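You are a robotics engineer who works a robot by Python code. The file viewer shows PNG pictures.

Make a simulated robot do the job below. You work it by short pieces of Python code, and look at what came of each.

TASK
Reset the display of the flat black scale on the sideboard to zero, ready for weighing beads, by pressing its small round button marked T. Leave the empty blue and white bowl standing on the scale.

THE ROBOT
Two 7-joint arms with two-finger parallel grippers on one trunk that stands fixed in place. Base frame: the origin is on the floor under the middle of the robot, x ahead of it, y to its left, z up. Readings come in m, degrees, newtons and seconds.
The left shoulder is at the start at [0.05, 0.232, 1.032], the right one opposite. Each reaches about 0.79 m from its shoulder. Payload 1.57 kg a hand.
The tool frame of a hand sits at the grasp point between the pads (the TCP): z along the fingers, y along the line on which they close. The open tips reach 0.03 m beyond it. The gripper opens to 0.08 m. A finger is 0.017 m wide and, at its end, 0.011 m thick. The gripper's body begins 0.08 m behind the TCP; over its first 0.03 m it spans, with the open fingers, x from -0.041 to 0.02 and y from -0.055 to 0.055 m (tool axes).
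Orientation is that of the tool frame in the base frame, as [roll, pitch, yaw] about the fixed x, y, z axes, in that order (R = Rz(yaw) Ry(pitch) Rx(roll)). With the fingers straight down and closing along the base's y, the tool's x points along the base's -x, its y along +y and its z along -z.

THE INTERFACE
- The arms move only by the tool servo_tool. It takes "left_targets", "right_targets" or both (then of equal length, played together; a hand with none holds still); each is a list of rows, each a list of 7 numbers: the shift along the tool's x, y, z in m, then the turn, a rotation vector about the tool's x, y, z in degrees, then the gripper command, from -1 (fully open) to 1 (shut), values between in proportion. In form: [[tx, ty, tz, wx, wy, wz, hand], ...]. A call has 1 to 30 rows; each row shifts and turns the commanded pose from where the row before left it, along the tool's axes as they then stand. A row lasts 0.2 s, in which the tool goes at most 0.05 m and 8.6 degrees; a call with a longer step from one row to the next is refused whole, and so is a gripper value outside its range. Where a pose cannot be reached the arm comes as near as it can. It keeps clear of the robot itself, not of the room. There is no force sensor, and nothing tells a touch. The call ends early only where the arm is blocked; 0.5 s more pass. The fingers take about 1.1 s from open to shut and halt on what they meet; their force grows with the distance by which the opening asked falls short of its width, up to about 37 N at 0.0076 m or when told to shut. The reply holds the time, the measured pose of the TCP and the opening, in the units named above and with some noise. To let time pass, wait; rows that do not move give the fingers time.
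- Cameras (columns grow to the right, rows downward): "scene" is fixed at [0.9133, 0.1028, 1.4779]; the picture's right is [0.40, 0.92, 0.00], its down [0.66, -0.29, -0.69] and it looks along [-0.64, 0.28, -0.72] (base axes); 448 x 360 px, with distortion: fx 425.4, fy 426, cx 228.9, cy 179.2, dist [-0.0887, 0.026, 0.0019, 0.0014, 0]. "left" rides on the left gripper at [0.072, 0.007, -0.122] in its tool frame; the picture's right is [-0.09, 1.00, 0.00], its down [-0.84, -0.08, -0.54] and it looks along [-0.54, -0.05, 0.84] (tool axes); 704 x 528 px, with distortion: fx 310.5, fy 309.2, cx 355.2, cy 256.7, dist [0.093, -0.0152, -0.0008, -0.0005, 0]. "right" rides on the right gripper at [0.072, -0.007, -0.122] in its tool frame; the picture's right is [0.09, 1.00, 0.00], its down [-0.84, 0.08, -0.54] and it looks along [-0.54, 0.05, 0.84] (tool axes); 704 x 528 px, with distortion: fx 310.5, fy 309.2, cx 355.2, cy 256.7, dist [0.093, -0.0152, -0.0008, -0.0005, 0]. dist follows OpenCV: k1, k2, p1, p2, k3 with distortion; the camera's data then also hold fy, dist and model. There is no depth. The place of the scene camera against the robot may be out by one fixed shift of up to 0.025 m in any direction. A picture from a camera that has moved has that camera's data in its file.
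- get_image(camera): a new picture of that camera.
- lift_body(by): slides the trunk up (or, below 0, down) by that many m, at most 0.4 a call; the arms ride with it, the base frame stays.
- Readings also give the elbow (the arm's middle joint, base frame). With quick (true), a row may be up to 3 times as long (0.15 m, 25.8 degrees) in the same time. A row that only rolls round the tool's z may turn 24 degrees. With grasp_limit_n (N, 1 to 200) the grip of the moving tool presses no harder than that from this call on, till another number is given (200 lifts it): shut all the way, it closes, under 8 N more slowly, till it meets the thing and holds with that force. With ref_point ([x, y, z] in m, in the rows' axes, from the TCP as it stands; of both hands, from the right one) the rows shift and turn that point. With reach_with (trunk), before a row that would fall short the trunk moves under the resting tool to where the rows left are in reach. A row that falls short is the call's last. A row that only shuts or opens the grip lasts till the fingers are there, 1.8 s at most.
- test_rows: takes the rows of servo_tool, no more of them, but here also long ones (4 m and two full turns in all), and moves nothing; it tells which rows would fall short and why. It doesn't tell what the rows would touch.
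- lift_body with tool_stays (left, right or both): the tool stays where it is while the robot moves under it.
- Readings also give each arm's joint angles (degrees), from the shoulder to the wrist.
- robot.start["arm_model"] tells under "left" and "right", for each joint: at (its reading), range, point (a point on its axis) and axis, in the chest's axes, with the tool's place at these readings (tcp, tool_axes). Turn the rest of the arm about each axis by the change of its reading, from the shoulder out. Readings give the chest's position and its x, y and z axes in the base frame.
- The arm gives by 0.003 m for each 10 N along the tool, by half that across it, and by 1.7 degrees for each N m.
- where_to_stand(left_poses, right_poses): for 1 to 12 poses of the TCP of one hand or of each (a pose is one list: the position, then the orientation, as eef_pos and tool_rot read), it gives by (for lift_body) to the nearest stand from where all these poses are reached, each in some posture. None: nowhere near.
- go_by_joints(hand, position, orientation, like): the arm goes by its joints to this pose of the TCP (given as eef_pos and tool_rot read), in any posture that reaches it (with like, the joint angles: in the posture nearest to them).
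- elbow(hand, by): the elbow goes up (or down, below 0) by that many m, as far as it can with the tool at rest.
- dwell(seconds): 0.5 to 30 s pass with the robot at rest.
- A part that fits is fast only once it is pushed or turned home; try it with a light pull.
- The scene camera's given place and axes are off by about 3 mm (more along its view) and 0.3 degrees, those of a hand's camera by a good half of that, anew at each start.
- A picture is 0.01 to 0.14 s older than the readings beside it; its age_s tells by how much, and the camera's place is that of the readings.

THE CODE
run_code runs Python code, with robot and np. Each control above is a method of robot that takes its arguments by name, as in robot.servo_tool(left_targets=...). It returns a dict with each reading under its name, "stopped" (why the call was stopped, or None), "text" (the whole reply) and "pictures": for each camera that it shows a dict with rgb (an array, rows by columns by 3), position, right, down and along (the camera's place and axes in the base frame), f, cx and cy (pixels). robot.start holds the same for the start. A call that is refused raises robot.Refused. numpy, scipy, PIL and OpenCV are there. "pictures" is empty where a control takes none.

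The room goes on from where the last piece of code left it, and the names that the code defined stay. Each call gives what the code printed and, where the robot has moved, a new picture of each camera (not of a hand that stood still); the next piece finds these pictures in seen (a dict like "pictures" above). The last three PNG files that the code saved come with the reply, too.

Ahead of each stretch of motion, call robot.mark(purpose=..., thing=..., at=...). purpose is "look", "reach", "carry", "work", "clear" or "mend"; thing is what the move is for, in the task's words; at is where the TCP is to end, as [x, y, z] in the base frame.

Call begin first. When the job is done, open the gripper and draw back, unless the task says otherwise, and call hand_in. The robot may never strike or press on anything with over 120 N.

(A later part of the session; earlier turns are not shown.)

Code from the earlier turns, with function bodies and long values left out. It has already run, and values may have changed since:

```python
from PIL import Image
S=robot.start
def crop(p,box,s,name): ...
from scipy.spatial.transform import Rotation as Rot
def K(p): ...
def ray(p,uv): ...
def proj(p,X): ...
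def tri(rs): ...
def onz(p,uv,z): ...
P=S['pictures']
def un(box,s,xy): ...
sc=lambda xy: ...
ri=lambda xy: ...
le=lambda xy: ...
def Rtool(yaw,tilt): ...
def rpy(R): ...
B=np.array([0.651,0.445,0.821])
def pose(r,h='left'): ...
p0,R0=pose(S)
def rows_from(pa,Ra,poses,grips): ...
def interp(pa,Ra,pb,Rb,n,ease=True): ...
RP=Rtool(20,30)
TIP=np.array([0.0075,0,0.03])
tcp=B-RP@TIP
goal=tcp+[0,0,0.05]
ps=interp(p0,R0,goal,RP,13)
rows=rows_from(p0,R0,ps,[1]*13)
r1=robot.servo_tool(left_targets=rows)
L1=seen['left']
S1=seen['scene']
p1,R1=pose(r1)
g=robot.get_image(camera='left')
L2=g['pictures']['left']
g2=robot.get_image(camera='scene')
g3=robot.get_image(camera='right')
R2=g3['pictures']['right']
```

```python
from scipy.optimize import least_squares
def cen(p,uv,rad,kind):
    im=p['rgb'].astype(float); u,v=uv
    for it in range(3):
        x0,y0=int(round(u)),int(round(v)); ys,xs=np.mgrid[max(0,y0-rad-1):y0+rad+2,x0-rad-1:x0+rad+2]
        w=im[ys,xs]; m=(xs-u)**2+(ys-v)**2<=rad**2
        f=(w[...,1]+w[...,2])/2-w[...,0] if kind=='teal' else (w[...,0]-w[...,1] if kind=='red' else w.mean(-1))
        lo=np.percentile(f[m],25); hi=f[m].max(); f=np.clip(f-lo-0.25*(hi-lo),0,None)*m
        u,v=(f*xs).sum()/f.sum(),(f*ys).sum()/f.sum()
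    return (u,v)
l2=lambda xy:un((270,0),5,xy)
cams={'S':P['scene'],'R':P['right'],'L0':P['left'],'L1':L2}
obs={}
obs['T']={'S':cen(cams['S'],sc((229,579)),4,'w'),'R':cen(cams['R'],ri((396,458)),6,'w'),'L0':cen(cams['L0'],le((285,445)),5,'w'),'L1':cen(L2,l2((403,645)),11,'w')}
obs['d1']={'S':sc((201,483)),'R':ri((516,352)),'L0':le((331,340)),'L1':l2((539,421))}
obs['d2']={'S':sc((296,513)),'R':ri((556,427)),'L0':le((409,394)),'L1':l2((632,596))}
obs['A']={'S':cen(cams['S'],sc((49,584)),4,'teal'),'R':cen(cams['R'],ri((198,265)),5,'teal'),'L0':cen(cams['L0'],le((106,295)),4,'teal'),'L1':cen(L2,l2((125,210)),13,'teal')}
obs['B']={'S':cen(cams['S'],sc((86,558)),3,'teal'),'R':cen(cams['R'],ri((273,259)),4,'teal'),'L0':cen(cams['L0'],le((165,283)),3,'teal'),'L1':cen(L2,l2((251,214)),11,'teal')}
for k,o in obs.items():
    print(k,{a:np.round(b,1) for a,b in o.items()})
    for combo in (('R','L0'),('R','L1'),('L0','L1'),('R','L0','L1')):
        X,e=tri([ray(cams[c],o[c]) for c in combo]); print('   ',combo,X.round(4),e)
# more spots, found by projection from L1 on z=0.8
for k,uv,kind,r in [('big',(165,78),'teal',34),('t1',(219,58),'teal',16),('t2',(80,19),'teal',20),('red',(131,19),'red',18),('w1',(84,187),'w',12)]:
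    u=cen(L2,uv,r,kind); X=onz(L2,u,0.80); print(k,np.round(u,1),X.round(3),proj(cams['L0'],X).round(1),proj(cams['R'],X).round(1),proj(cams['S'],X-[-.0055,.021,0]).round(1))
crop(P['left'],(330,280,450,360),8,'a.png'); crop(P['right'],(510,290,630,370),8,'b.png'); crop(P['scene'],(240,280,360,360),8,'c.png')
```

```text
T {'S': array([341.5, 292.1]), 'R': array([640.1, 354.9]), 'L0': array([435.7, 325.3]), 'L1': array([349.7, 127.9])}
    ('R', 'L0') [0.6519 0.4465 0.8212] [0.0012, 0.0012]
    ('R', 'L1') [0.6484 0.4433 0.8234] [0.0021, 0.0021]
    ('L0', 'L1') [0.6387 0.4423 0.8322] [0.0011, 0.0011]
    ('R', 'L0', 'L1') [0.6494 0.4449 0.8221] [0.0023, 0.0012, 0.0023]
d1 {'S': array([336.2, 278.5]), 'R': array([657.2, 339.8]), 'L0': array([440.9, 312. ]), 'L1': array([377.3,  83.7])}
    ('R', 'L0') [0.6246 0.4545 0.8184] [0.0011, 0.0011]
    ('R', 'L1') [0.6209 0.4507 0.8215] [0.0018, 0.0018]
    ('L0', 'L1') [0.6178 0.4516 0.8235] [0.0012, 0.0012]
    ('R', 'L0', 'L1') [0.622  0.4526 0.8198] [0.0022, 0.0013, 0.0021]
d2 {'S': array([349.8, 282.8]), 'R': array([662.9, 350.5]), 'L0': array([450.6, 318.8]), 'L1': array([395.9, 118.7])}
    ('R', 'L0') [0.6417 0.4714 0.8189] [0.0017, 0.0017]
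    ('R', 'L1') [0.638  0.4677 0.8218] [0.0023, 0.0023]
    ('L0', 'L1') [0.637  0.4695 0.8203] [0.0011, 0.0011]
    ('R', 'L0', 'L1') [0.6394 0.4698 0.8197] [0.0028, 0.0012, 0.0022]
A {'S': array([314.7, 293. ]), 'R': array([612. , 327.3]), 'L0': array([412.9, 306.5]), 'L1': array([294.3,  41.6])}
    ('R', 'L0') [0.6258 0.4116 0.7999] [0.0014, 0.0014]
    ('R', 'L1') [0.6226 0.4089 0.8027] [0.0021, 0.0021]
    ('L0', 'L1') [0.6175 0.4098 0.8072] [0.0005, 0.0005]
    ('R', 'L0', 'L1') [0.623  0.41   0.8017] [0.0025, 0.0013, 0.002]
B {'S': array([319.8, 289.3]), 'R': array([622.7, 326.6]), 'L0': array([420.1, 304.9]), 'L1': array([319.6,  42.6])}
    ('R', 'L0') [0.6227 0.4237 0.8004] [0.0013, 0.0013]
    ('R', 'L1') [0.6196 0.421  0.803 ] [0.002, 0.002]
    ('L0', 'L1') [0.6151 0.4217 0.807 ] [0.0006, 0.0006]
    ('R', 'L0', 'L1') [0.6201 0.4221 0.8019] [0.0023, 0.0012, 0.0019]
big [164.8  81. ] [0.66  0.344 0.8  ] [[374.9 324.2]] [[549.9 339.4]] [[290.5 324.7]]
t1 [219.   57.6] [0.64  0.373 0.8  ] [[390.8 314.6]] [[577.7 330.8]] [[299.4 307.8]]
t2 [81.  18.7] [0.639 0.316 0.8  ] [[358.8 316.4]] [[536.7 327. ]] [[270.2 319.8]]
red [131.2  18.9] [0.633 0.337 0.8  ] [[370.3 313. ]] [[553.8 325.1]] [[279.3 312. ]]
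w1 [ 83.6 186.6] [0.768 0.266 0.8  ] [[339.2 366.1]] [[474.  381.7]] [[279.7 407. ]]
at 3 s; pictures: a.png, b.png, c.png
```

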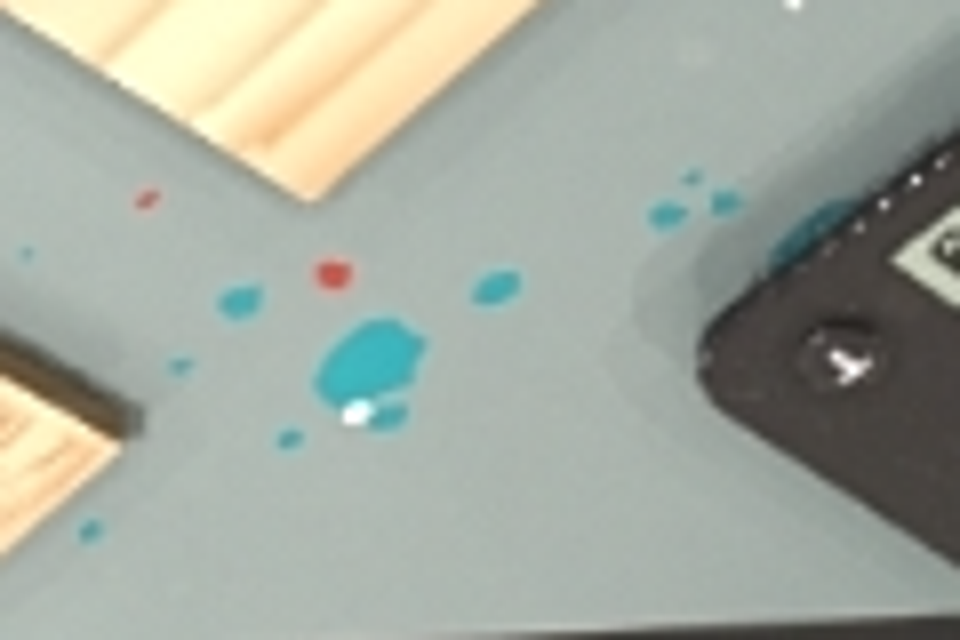

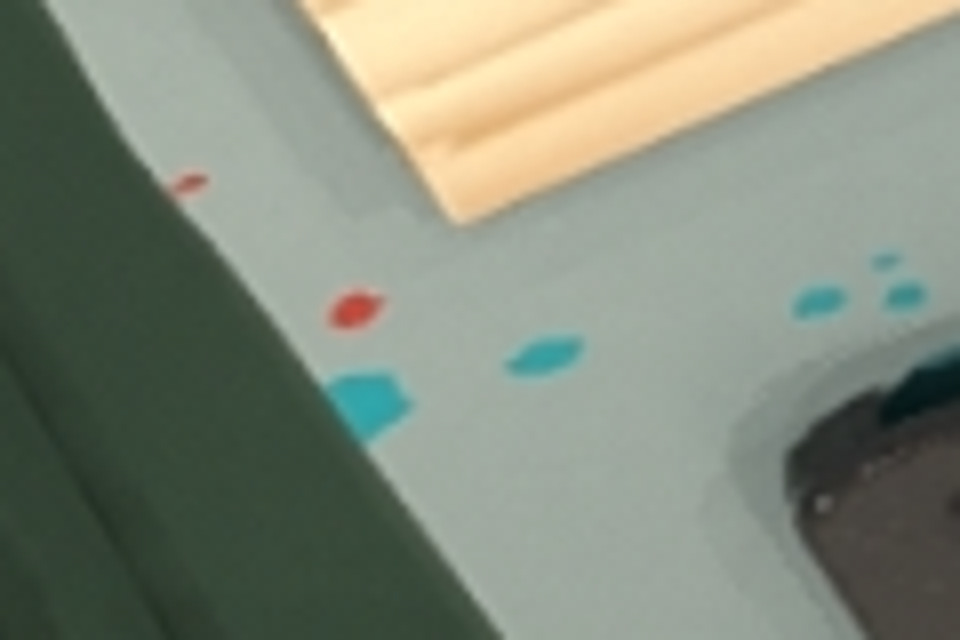

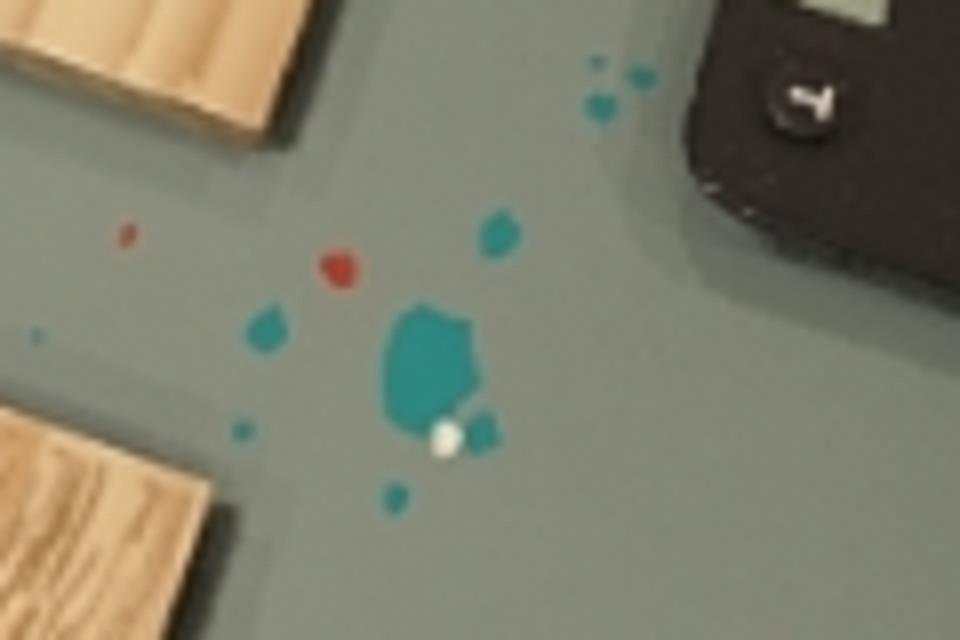

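```python
a8=lambda xy:un((330,280),8,xy); b8=lambda xy:un((510,290),8,xy); c8=lambda xy:un((240,280),8,xy)
obs['t1']={'S':cen(cams['S'],c8((499,235)),5,'teal'),'R':cen(cams['R'],b8((545,357)),7,'teal'),'L0':cen(cams['L0'],a8((496,288)),5,'teal'),'L1':cen(L2,(219,58),16,'teal')}
obs['red']={'S':cen(cams['S'],c8((339,270)),5,'red'),'R':cen(cams['R'],b8((355,310)),6,'red'),'L0':cen(cams['L0'],a8((333,275)),5,'red'),'L1':cen(L2,(131,19),18,'red')}
obs['t2']={'S':cen(cams['S'],c8((267,331)),5,'teal'),'L0':cen(cams['L0'],a8((240,302)),5,'teal'),'L1':cen(L2,(80,19),20,'teal')}
obs['t3']={'S':cen(cams['S'],c8((395,498)),3,'teal'),'L0':cen(cams['L0'],a8((289,439)),3,'teal'),'L1':cen(L2,(136,107),9,'teal')}
obs['t4']={'S':cen(cams['S'],c8((243,431)),3,'teal'),'L0':cen(cams['L0'],a8((180,366)),3,'teal'),'L1':cen(L2,(62,49),9,'teal')}
obs['w1']={'R':cen(cams['R'],(474,384),6,'w'),'L1':cen(L2,(84,187),12,'w')}
obs['w0']={'S':sc((23,381)),'R':ri((514,57)),'L0':le((233,83))}
obs['d3']={'S':sc((246,300)),'L1':(506.5,8.5)}
obs['d4']={'S':sc((337,326)),'L1':(511.5,58.5)}
obs['btn']={'L1':un((310,70),8,(309,441))}
flat=['A','B','t1','red','t2','t3','t4','w1','w0']
def adj(p,d):
    M=np.stack([p['right'],p['down'],p['along']],1); q=dict(p)
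    M2=M@Rot.from_rotvec(d[3:]).as_matrix(); q['position']=p['position']+M@d[:3]
    q['right'],q['down'],q['along']=M2.T; return q
def bundle(cams,obs,tips,verbose=True):
    names=[k for k in obs if len(obs[k])>1]; cn=list(cams)
    X0=np.array([tri([ray(cams[c],u) for c,u in obs[k].items()])[0] for k in names])
    def unpack(x):
        m={'S':x[0:6],'R':x[6:12],'L':x[12:18]}; n={c:x[18+6*i:24+6*i] for i,c in enumerate(cn)}
        j=18+6*len(cn); return m,n,x[j],x[j+1:j+4],x[j+4:].reshape(-1,3)
    def res(x):
        m,n,zt,tip,X=unpack(x); r=[]
        cc={c:adj(cams[c],m[c[0]]+n[c]) for c in cn}
        for k,Xk in zip(names,X):
            for c,u in obs[k].items(): r+=list((proj(cc[c],Xk)[0]-u)/(0.8 if k[0]=='d' else 0.5))
            if k in flat: r.append((Xk[2]-zt)/0.0002)
        r+=list(m['S']/([.015]*3+[.005]*3))
        for c in 'RL': r+=list(m[c]/([.0017]*3+[.003]*3))
        for c in cn: r+=list(n[c]/([.0004]*3+[.0015]*3))
        for c,(pp,RR),u in tips: r+=list((proj(adj(cams[c],m[c[0]]),pp+RR@tip)[0]-u)/0.8)
        r+=list((tip-[0.008,0,0.030])/[0.0007,0.0003,0.001])
        return np.array(r)
    x0=np.r_[np.zeros(18+6*len(cn)),0.8,[0.008,0,0.03],X0.ravel()]
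    s=least_squares(res,x0,x_scale=1e-3); m,n,zt,tip,X=unpack(s.x)
    C=np.linalg.inv(s.jac.T@s.jac); sd=unpack(np.sqrt(np.diag(C)))[4]
    if verbose:
        print('cost',2*s.cost,len(s.fun)-len(s.x),'ztable',zt,'tip',tip.round(4))
        for c in m: print(c,m[c][:3].round(4),np.degrees(m[c][3:]).round(2))
        for k,Xk,e in zip(names,X,sd): print(k,Xk.round(4),e.round(4))
    return {c:adj(cams[c],m[c[0]]+n[c]) for c in cn},dict(zip(names,X)),tip
tips=[('L1',(p1,R1),un((310,70),8,(342,1032)))]
cc,XX,tip=bundle(cams,obs,tips)
Bc=onz(cc['L1'],obs['btn']['L1'],XX['T'][2]); print('button centre',Bc.round(4))
print('dia',np.linalg.norm(onz(cc['L1'],un((310,70),8,(188,445)),Bc[2])-onz(cc['L1'],un((310,70),8,(430,437)),Bc[2])))
print('tip now',(p1+R1@tip).round(4))
```

```text
cost 9.521337555340969 60 ztable 0.8012373589049093 tip [ 0.0084 -0.0001  0.0303]
S [ 0.013  -0.0124 -0.0001] [ 0.06  0.07 -0.06]
R [ 0.0006 -0.0005  0.0002] [ 0.05  0.02 -0.04]
L [0.0013 0.0026 0.0019] [ 0.03 -0.04 -0.02]
T [0.6506 0.4459 0.8222] [0.0017 0.0009 0.0018]
d1 [0.6233 0.4537 0.8198] [0.0016 0.001  0.0019]
d2 [0.6404 0.4709 0.82  ] [0.0017 0.0011 0.002 ]
A [0.6246 0.4112 0.8012] [0.0015 0.0008 0.0017]
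B [0.6218 0.4236 0.8012] [0.0015 0.0008 0.0017]
t1 [0.6424 0.3745 0.8012] [0.0015 0.0008 0.0017]
red [0.6354 0.3389 0.8012] [0.0015 0.0008 0.0017]
t2 [0.6416 0.3181 0.8012] [0.0015 0.0008 0.0017]
t3 [0.6852 0.3254 0.8012] [0.0017 0.0008 0.0017]
t4 [0.6596 0.3031 0.8013] [0.0016 0.0009 0.0017]
w1 [0.7714 0.2676 0.8012] [0.0022 0.001  0.0017]
w0 [0.5691 0.4362 0.8012] [0.0014 0.001  0.0017]
d3 [0.5809 0.4961 0.8209] [0.0015 0.0016 0.0027]
d4 [0.5977 0.5132 0.8201] [0.0016 0.0017 0.0025]
button centre [0.6486 0.4444 0.8222]
dia 0.017484769332337696
tip now [0.6517 0.4457 0.8726]
at 3 s; pictures: none, as the robot has not moved
```

```python
TIP=np.array([0.0078,0,0.0303])
goal=Bc-R1@TIP+[0,0,0.010]
ps=interp(p1,R1,goal,R1,4)
robot.mark(purpose='reach',thing='small round button marked T on the scale',at=[float(x) for x in goal])
r2=robot.servo_tool(left_targets=rows_from(p1,R1,ps,[1]*4)); print(r2['text']); print(goal)
p2,R2_=pose(r2); print('tip',p2+R2_@TIP)
```

```text
clock: 4.3
left_eef_pos: [0.6407, 0.4413, 0.86]
left_tool_rot: [-180.0, 29.8, -160.2]
left_grip_width: 0.0
left_joint angles: [-62.6, 142.3, 31.6, 59.3, 115.5, -43.6, 31.6]
left_elbow: [0.2694, 0.4037, 1.1271]
right_eef_pos: [0.4089, 0.0421, 0.9993]
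right_tool_rot: [-179.9, 0.1, 179.9]
right_grip_width: 0.0799
right_joint angles: [109.4, 1.8, -80.0, 74.7, -73.6, 104.8, -103.3]
right_elbow: [0.3264, -0.222, 1.132]
left joints allow a turn about the tool's z of: [200.0, -140.0]
trunk travel left (down, up): [-0.2, 0.243]
chest position: [0.0004, -0.0001, 1.0316]
chest axes: [[1.0, 0.0, 0.0], [0.0, 1.0, -0.0001], [0.0, 0.0001, 1.0]]
[0.64075451 0.44166352 0.86236447]
tip [0.64849966 0.44410805 0.82983031]
at 4 s; pictures: scene, left
```

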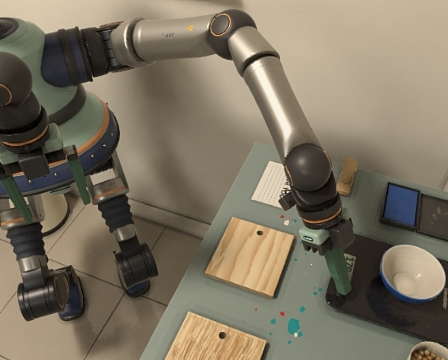

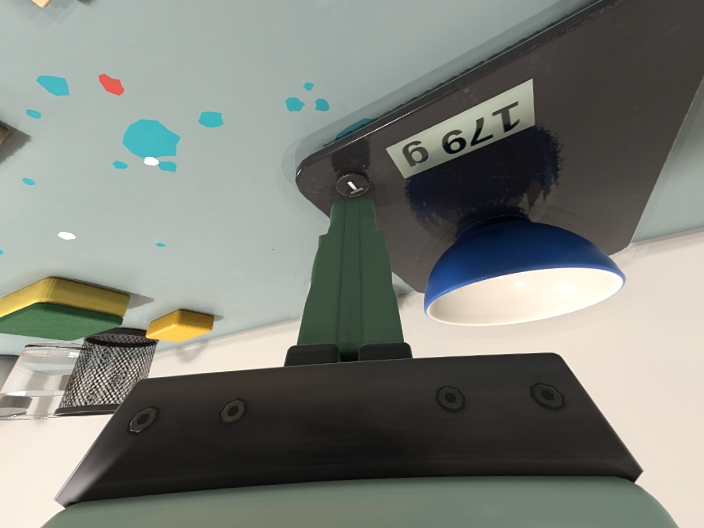

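```python
L3=seen['left']; cams['L2']=L3
crop(L3,(310,130,410,230),10,'a.png'); crop(L3,(370,60,550,190),6,'b.png')
crop(seen['scene'],(310,240,380,320),12,'c.png')
m0=adj(L3,np.array([.0013,.0026,.0019,0,0,0]))
for k,kind,r in [('T','w',9),('A','teal',13),('B','teal',11),('t1','teal',17),('red','red',18),('t2','teal',22),('t3','teal',10),('t4','teal',11),('w1','w',12)]:
    u=proj(m0,XX[k])[0]; obs[k]['L2']=cen(L3,u,r,kind); print(k,u.round(1),np.round(obs[k]['L2'],1))
for k in ('d1','d2','d3','d4'): print(k,proj(m0,XX[k])[0].round(1))
```

```text
T [352.8 189.2] [351.8 185.3]
A [292.3 105.4] [293.7 103.9]
B [320.1 106.1] [321.4 104.5]
t1 [209.1 120.4] [210.6 119.1]
red [109.2  85.6] [111.1  84.4]
t2 [51.8 85.6] [53.9 84.5]
t3 [117.7 165.7] [119.5 164.6]
t4 [ 31.1 114.4] [ 33.3 113.5]
w1 [ 64.3 236.2] [ 66.1 235.3]
d1 [383.6 149.8]
d2 [403.1 179.9]
d3 [530.8  82.3]
d4 [533.3 126.6]
at 4 s; pictures: a.png, b.png, c.png
```

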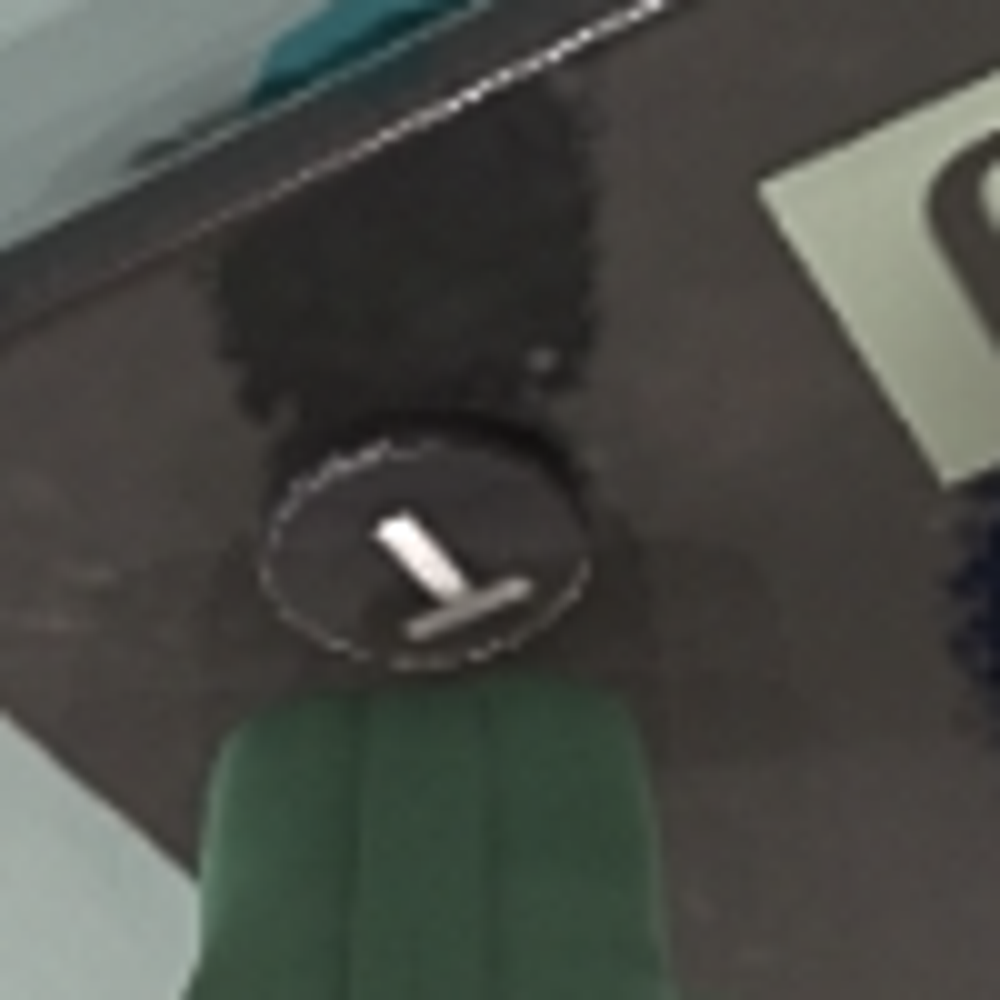

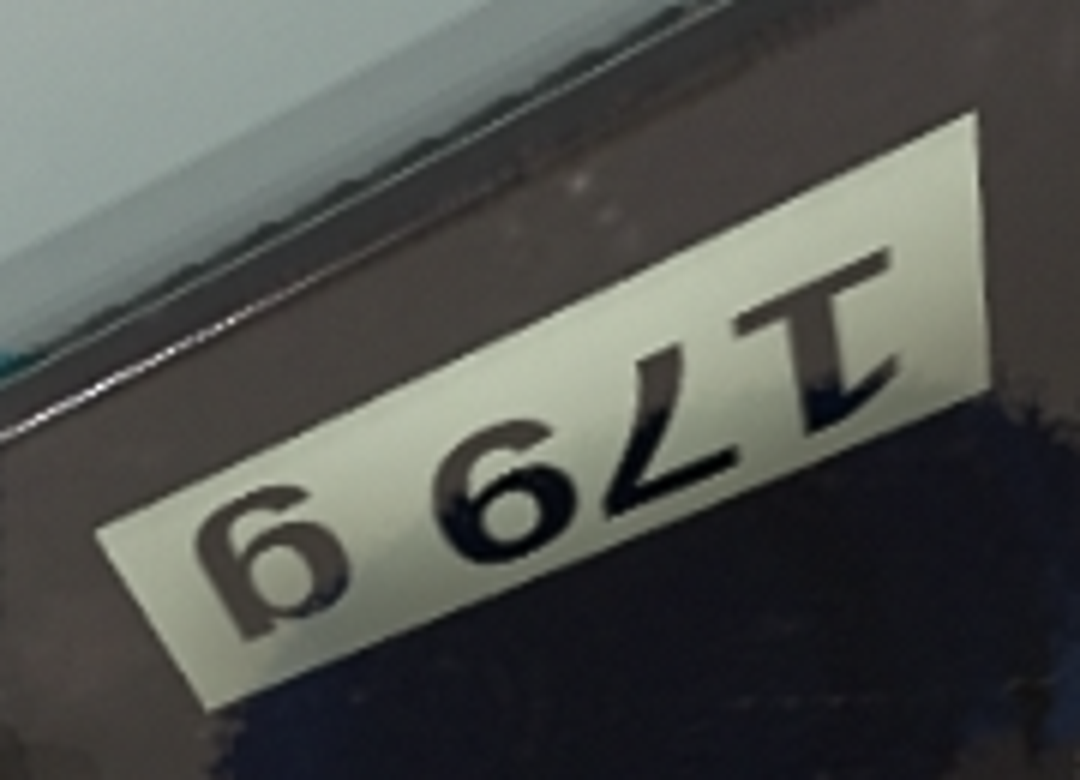

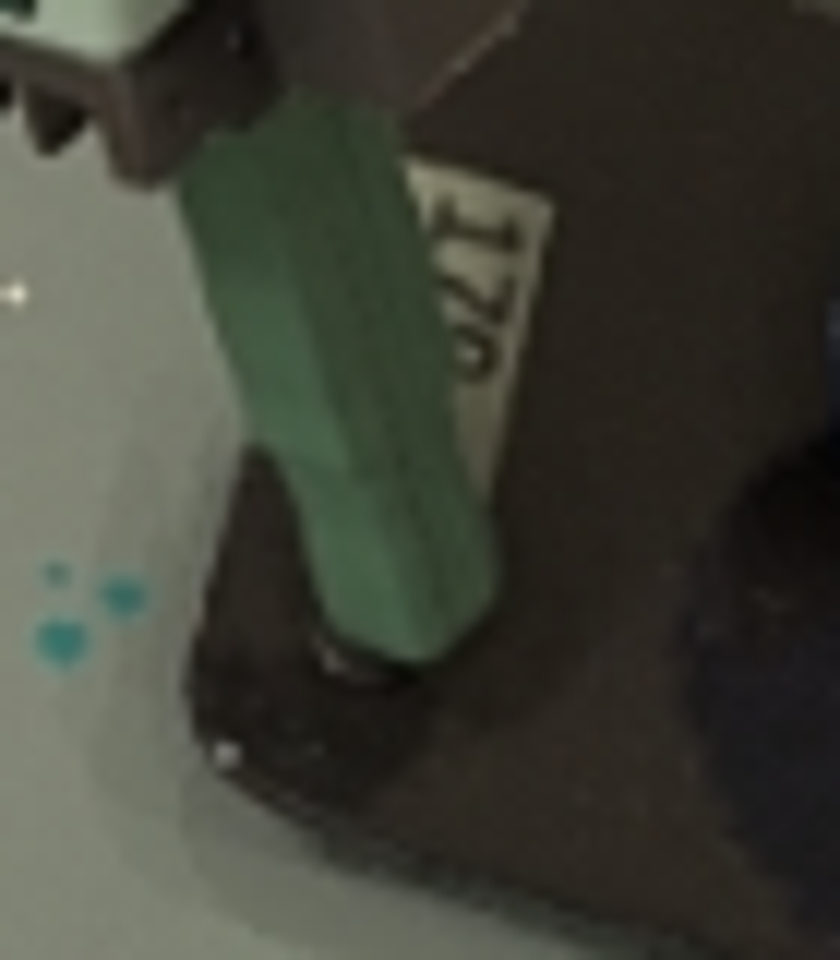

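```python
obs['T'].pop('L2',None)
d6=lambda xy:un((370,60),6,xy)
obs['d1']['L2']=d6((95,531)); obs['d2']['L2']=d6((207,713)); obs['d3']['L2']=d6((976,110)); obs['d4']['L2']=d6((990,389))
obs['btn']['L2']=un((310,130),10,(427,553))
obs['stem']={'L1':un((310,70),8,(283,411)),'L2':un((310,130),10,(390,522))}
obs['btn']['S']=un((310,240),12,(364,631)); obs['btn']['R']=ri((386,452))
cc,XX,tip=bundle(cams,obs,tips)
print('tip now',(p2+R2_@tip).round(4),'gap',(p2+R2_@tip-XX['btn']).round(4))
```

```text
cost 15.429122110985658 90 ztable 0.8003032933575202 tip [ 0.0084 -0.0001  0.0303]
S [ 0.013  -0.0128 -0.0016] [ 0.04  0.08 -0.  ]
R [ 0.0005 -0.0007  0.0004] [ 0.07  0.01 -0.06]
L [0.0012 0.0026 0.0021] [ 0.07 -0.01  0.01]
T [0.6509 0.4464 0.8212] [0.0015 0.0008 0.0016]
d1 [0.6236 0.4543 0.8187] [0.0015 0.0009 0.0017]
d2 [0.6407 0.4714 0.8189] [0.0016 0.001  0.0017]
A [0.6247 0.4115 0.8003] [0.0014 0.0007 0.0015]
B [0.622  0.4239 0.8003] [0.0014 0.0007 0.0015]
t1 [0.6426 0.3747 0.8003] [0.0014 0.0007 0.0015]
red [0.6356 0.339  0.8003] [0.0014 0.0007 0.0015]
t2 [0.6419 0.3181 0.8003] [0.0014 0.0007 0.0015]
t3 [0.6856 0.3255 0.8003] [0.0016 0.0007 0.0015]
t4 [0.6599 0.3031 0.8003] [0.0015 0.0008 0.0015]
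w1 [0.7718 0.2678 0.8003] [0.002  0.0009 0.0015]
w0 [0.5692 0.4365 0.8003] [0.0013 0.0009 0.0015]
d3 [0.5814 0.4977 0.8179] [0.0014 0.0014 0.002 ]
d4 [0.598  0.5141 0.8187] [0.0015 0.0015 0.002 ]
btn [0.6498 0.4451 0.8202] [0.0015 0.0008 0.0015]
stem [0.6472 0.4424 0.8209] [0.002  0.0009 0.0021]
tip now [0.648  0.4439 0.8295] gap [-0.0018 -0.0012  0.0093]
at 4 s; pictures: none, as the robot has not moved
```

```python
steps=[(0.0008,0.0006,-0.004),(0.0013,0.001,-0.0075),(0.0013,0.001,-0.010),(0.0013,0.001,-0.012)]
ps=[(p2+np.array(s),R2_) for s in steps]
robot.mark(purpose='work',thing='small round button marked T on the scale',at=[float(x) for x in ps[-1][0]])
r3=robot.servo_tool(left_targets=rows_from(p2,R2_,ps,[1]*4)); print(r3['text']); print(ps[-1][0])
p3,R3=pose(r3); print('tip',p3+R3@tip)
g=robot.get_image(camera='left')['pictures']['left']; crop(g,(310,130,410,230),10,'a.png')
```

```text
clock: 5.4
left_eef_pos: [0.6425, 0.4418, 0.8503]
left_tool_rot: [-180.0, 29.8, -160.1]
left_grip_width: 0.0
left_joint angles: [-64.1, 142.4, 31.7, 58.8, 115.4, -42.4, 31.7]
left_elbow: [0.2733, 0.4036, 1.1211]
right_eef_pos: [0.4087, 0.042, 0.9994]
right_tool_rot: [-179.9, 0.1, 179.9]
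right_grip_width: 0.0799
right_joint angles: [109.4, 1.8, -80.0, 74.7, -73.6, 104.8, -103.3]
right_elbow: [0.3264, -0.222, 1.132]
left joints allow a turn about the tool's z of: [200.0, -140.0]
trunk travel left (down, up): [-0.2, 0.243]
chest position: [0.0002, -0.0003, 1.0317]
chest axes: [[1.0, 0.0, 0.0002], [0.0, 1.0, 0.0001], [-0.0002, -0.0001, 1.0]]
[0.642  0.4423 0.848 ]
tip [0.64983032 0.44436799 0.81984974]
at 5 s; pictures: scene, left, a.png
```

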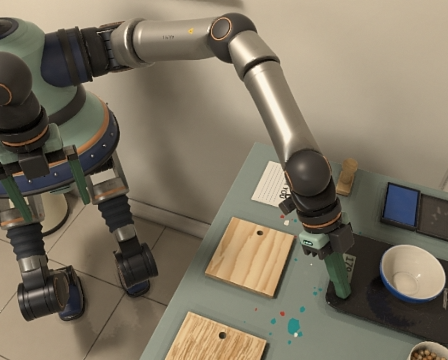

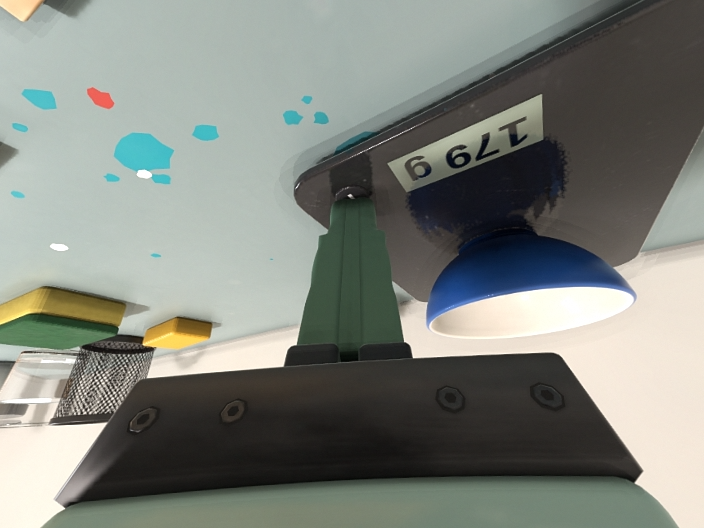

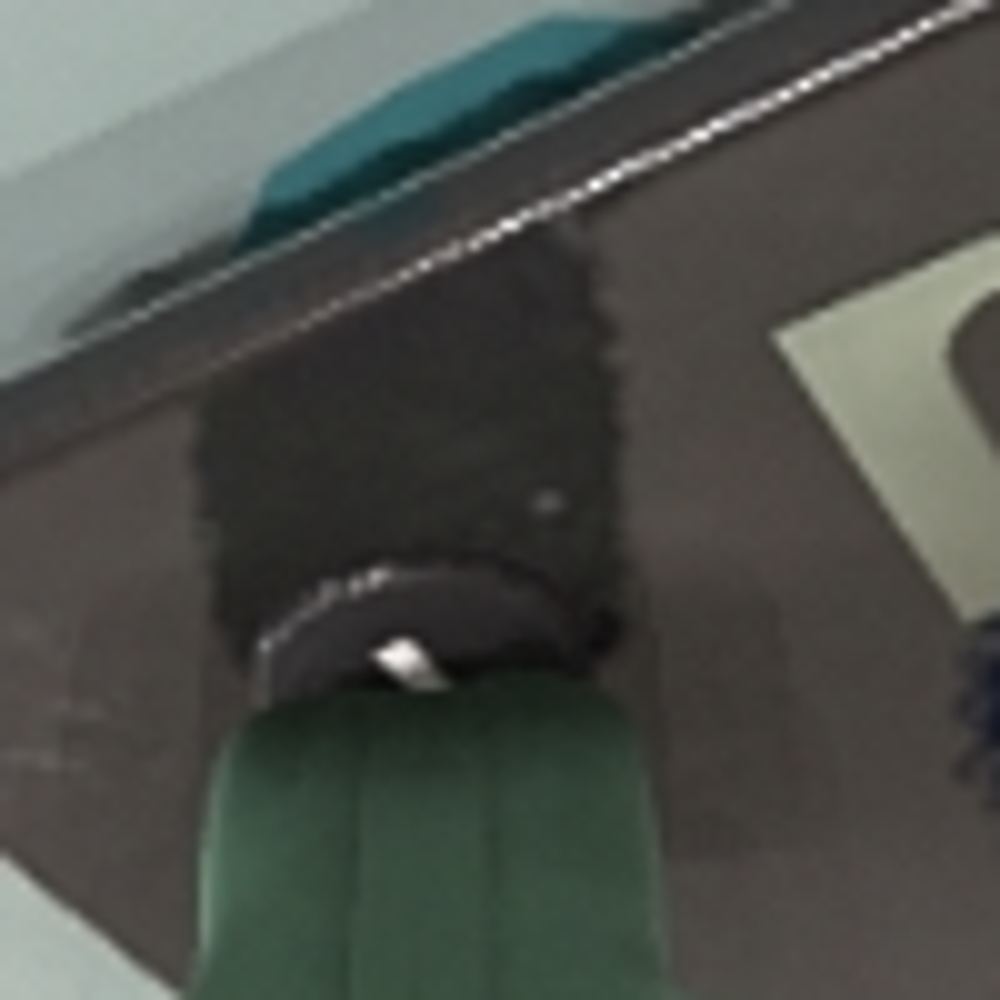

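```python
L4=g
z10=lambda xy:un((310,130),10,xy)
zs=0.8187
speck=onz(cc['L2'],z10((543,358)),zs); print('speck',speck, proj(cc['L1'],speck), un((310,70),8,(390,271)))
m4=adj(L4,np.array([.0012,.0026,.0021,np.radians(.07),0,0]))
# refine this view's position on table spots
o4={}
for k,kind,r in [('A','teal',13),('B','teal',11),('t1','teal',17),('red','red',18),('t2','teal',22),('t3','teal',10),('t4','teal',11),('w1','w',12)]:
    o4[k]=cen(L4,proj(m4,XX[k])[0],r,kind)
s=least_squares(lambda d:np.r_[np.concatenate([(proj(adj(m4,d),XX[k])[0]-u)/0.3 for k,u in o4.items()]),d/([.0005]*3+[.002]*3)],np.zeros(6),x_scale=1e-3)
c4=adj(m4,s.x); print(s.x.round(4),s.cost)
print('speck pred',proj(c4,speck),'seen',z10((547,500)))
print('d1 pred',proj(c4,XX['d1']),'seen',z10((772,335)))
st=onz(cc['L2'],z10((390,522)),0.821); rim=onz(cc['L2'],z10((385,444)),0.821)
for dz in (0,0.001,0.0015,0.002): print(dz,proj(c4,st-[0,0,dz]),z10((397,650)),proj(c4,rim-[0,0,dz]),z10((385,574)))
crop(L3,(325,160,385,210),16,'a.png'); crop(L4,(325,174,385,224),16,'b.png')
```

```text
speck [0.63630894 0.44763697 0.8187    ] [[358.4849185  103.12843661]] (358.25, 103.375)
[ 0.0001  0.0004 -0.0001 -0.0008 -0.0003  0.0003] 0.6209953076852472
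speck pred [[364.55726342 179.67707951]] seen (364.2, 179.5)
d1 pred [[386.81106736 162.79896566]] seen (386.7, 163.0)
0 [[348.66301296 195.97818997]] (349.2, 194.5) [[348.14177457 188.40305773]] (348.0, 186.9)
0.001 [[348.59381392 194.40216348]] (349.2, 194.5) [[348.07145889 186.79226052]] (348.0, 186.9)
0.0015 [[348.55934234 193.61727137]] (349.2, 194.5) [[348.0364339  185.99012701]] (348.0, 186.9)
0.002 [[348.5249555 192.8344458]] (349.2, 194.5) [[348.00149689 185.19015512]] (348.0, 186.9)
at 5 s; pictures: a.png, b.png
```

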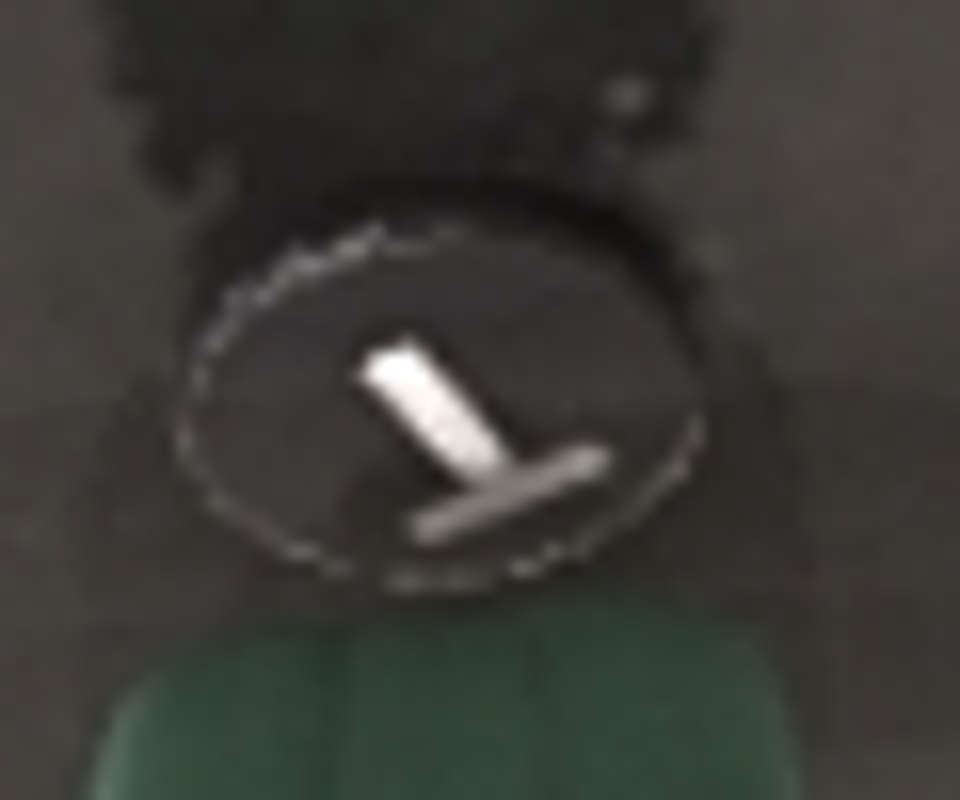

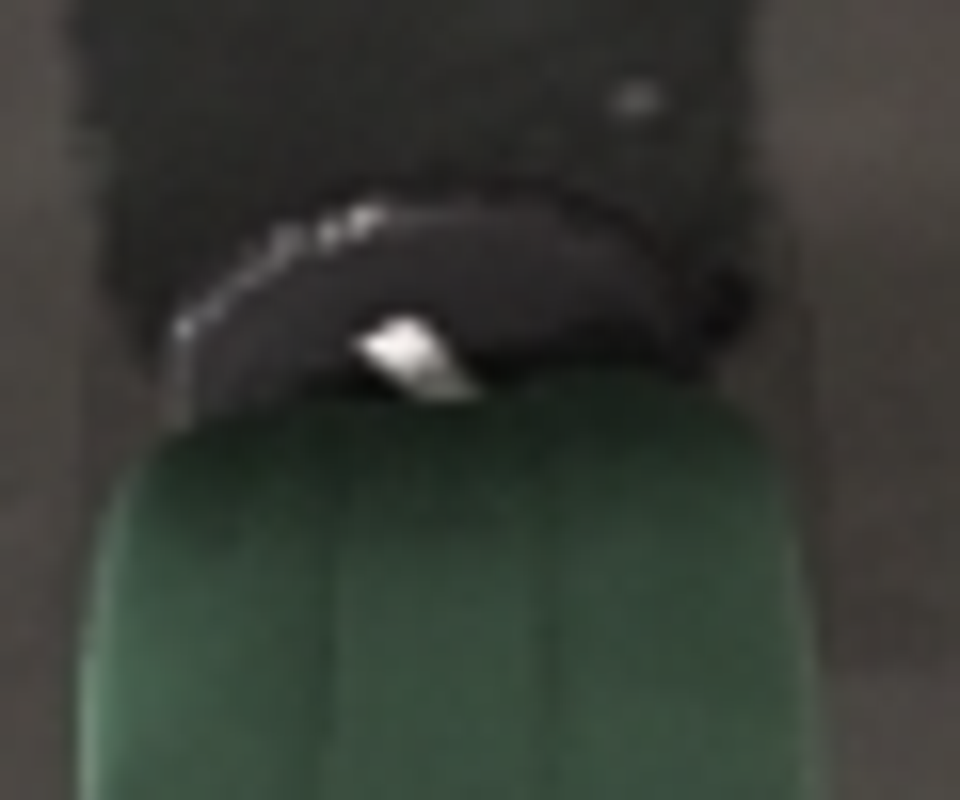

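```python
M=S['arm_model']['left']
def fk(r):
    q=np.array(r['left_joint angles'])-M['at']; R=np.eye(3); t=np.zeros(3)
    for a,pt,d in zip(M['axis'],M['point'],q):
        a=np.array(a)/np.linalg.norm(a); Ri=Rot.from_rotvec(a*np.radians(d)).as_matrix(); ti=np.array(pt)-Ri@pt
        t=R@ti+t; R=R@Ri
    C=np.array(r['chest axes']).T
    return C@(R@M['tcp']+t)+r['chest position'], rpy(C@R@np.array(M['tool_axes']).T)
for r in (S,r1,r2,r3):
    p,e=fk(r); print(p.round(4),e.round(2),r['left_eef_pos'],r['left_tool_rot'],(np.array(r['left_eef_pos'])-p).round(4))
print(r3['stopped'])
```

```text
[0.3252 0.3384 1.0821] [1.8000e+02 6.0000e-02 1.7998e+02] [0.3234, 0.3383, 1.0821] [180.0, 0.0, -180.0] [-0.0018 -0.0001 -0.    ]
[0.6444 0.442  0.9026] [-179.94   29.62 -160.12] [0.6443, 0.4432, 0.903] [-179.9, 29.8, -160.2] [-0.0001  0.0012  0.0004]
[0.6419 0.4412 0.8605] [-179.97   29.71 -160.1 ] [0.6407, 0.4413, 0.86] [-180.0, 29.8, -160.2] [-0.0012  0.0001 -0.0005]
[0.643  0.4417 0.8501] [-179.92   29.78 -160.11] [0.6425, 0.4418, 0.8503] [-180.0, 29.8, -160.1] [-0.0005  0.0001  0.0002]
None
at 5 s; pictures: none, as the robot has not moved
```

```python
ps=[(p3+np.array([0,0,-0.0015]),R3)]
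robot.mark(purpose='work',thing='small round button marked T on the scale',at=[float(x) for x in ps[-1][0]])
r4=robot.servo_tool(left_targets=rows_from(p3,R3,ps,[1])); print(r4['text'])
p4,R4=pose(r4); print('tip',p4+R4@tip)
L5=robot.get_image(camera='left')['pictures']['left']; crop(L5,(325,174,385,224),16,'b.png')
```

```text
clock: 5.9
left_eef_pos: [0.6425, 0.4415, 0.8495]
left_tool_rot: [179.9, 29.8, -160.1]
left_grip_width: 0.0
left_joint angles: [-64.2, 142.4, 31.7, 58.8, 115.3, -42.3, 31.8]
left_elbow: [0.2723, 0.402, 1.1203]
right_eef_pos: [0.4087, 0.0419, 0.9994]
right_tool_rot: [-179.9, 0.1, 179.9]
right_grip_width: 0.0799
right_joint angles: [109.4, 1.8, -80.0, 74.7, -73.6, 104.8, -103.3]
right_elbow: [0.3264, -0.222, 1.132]
left joints allow a turn about the tool's z of: [200.0, -140.0]
trunk travel left (down, up): [-0.2, 0.243]
chest position: [0.0002, -0.0003, 1.0317]
chest axes: [[1.0, 0.0, 0.0003], [0.0, 1.0, 0.0002], [-0.0003, -0.0002, 1.0]]
tip [0.64981238 0.44411771 0.81904966]
at 6 s; pictures: scene, b.png
```

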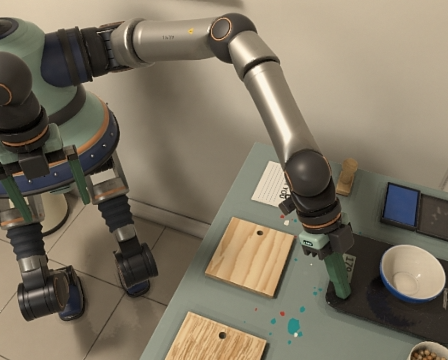

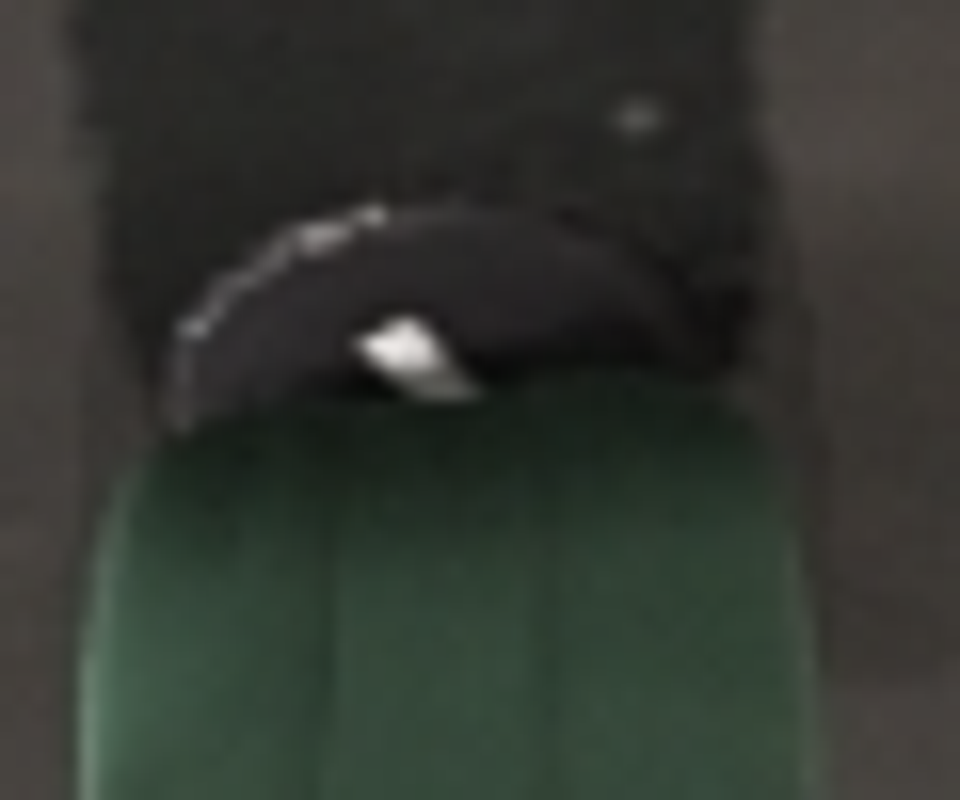

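```python
crop(L5,(280,70,560,230),4,'a.png')
im=np.clip(L5['rgb'][174:224,325:385].astype(float)*3,0,255).astype(np.uint8); Image.fromarray(im).resize((960,800),Image.BICUBIC).save('b.png')
im=np.clip(L3['rgb'][160:210,325:385].astype(float)*3,0,255).astype(np.uint8); Image.fromarray(im).resize((960,800),Image.BICUBIC).save('c.png')
```

```text
at 6 s; pictures: a.png, b.png, c.png
```

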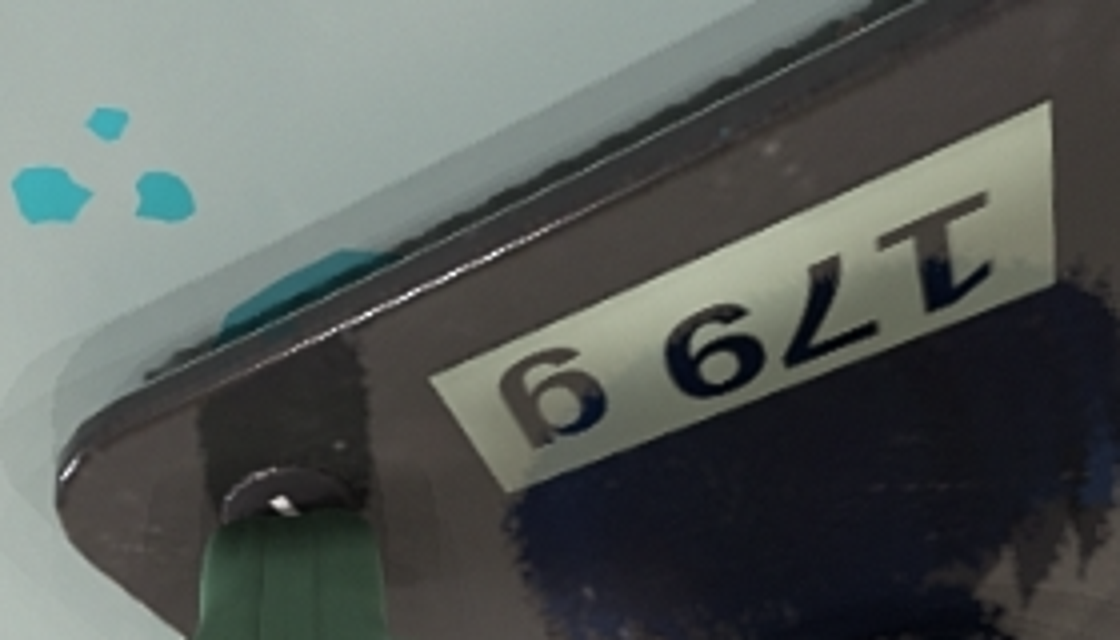

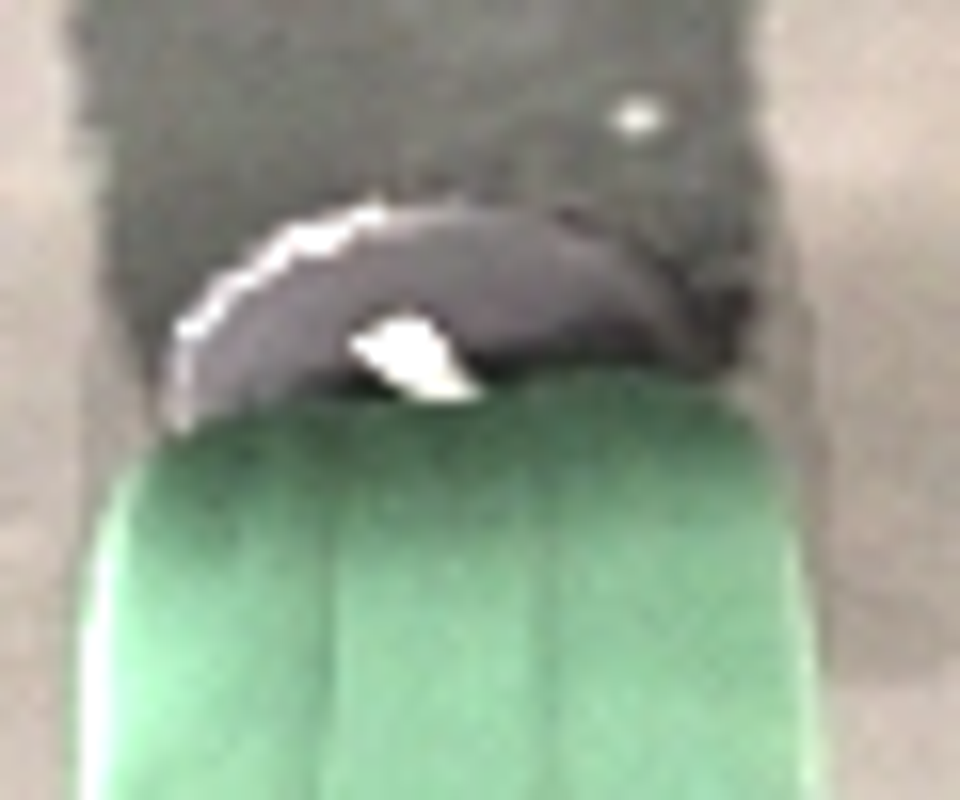

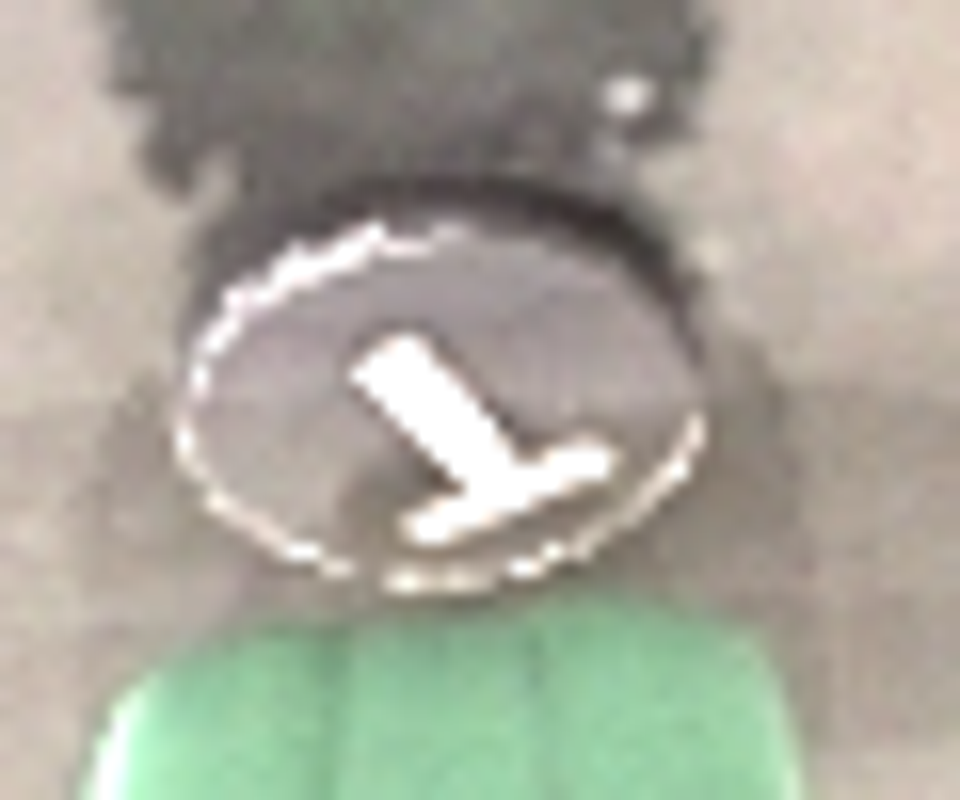

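```python
ps=[(p4+np.array([0,0,z]),R4) for z in (0.008,0.022,0.036,0.045)]
robot.mark(purpose='clear',thing='small round button marked T on the scale',at=[float(x) for x in ps[-1][0]])
r5=robot.servo_tool(left_targets=rows_from(p4,R4,ps,[1]*4)); print(r5['text'])
p5,R5=pose(r5)
```

```text
clock: 7.2
left_eef_pos: [0.6417, 0.4412, 0.8903]
left_tool_rot: [-179.9, 29.7, -160.1]
left_grip_width: 0.0
left_joint angles: [-59.7, 142.1, 32.8, 58.5, 116.1, -47.5, 29.9]
left_elbow: [0.2644, 0.4037, 1.1392]
right_eef_pos: [0.4089, 0.0421, 0.9993]
right_tool_rot: [-179.9, 0.1, 179.9]
right_grip_width: 0.0799
right_joint angles: [109.4, 1.8, -80.0, 74.6, -73.6, 104.8, -103.3]
right_elbow: [0.3264, -0.222, 1.132]
left joints allow a turn about the tool's z of: [200.0, -140.0]
trunk travel left (down, up): [-0.2, 0.243]
chest position: [0.0004, -0.0002, 1.0316]
chest axes: [[1.0, 0.0, 0.0], [0.0, 1.0, 0.0], [0.0, 0.0, 1.0]]
at 7 s; pictures: scene, left
```

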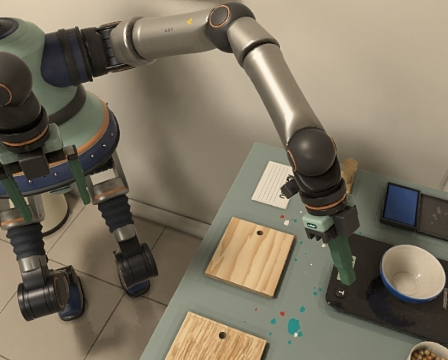

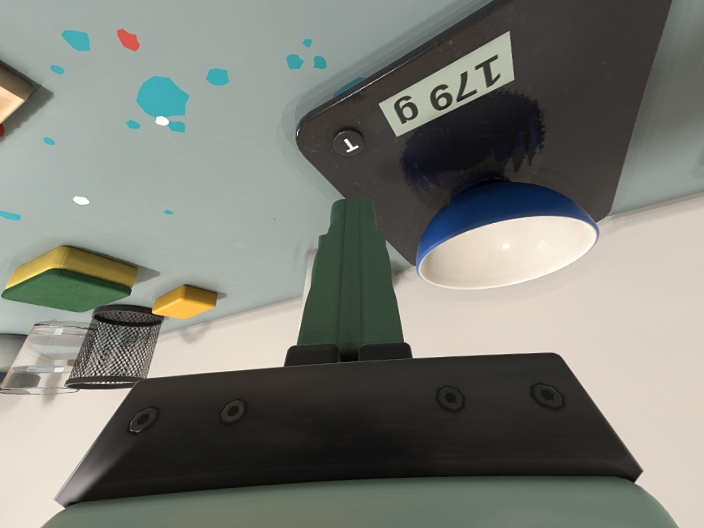

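```python
r6=robot.dwell(seconds=2.0); print(r6['clock'])
L6=robot.get_image(camera='left')['pictures']['left']; crop(L6,(280,10,560,210),4,'a.png')
```

```text
9.2
at 9 s; pictures: scene, a.png
```

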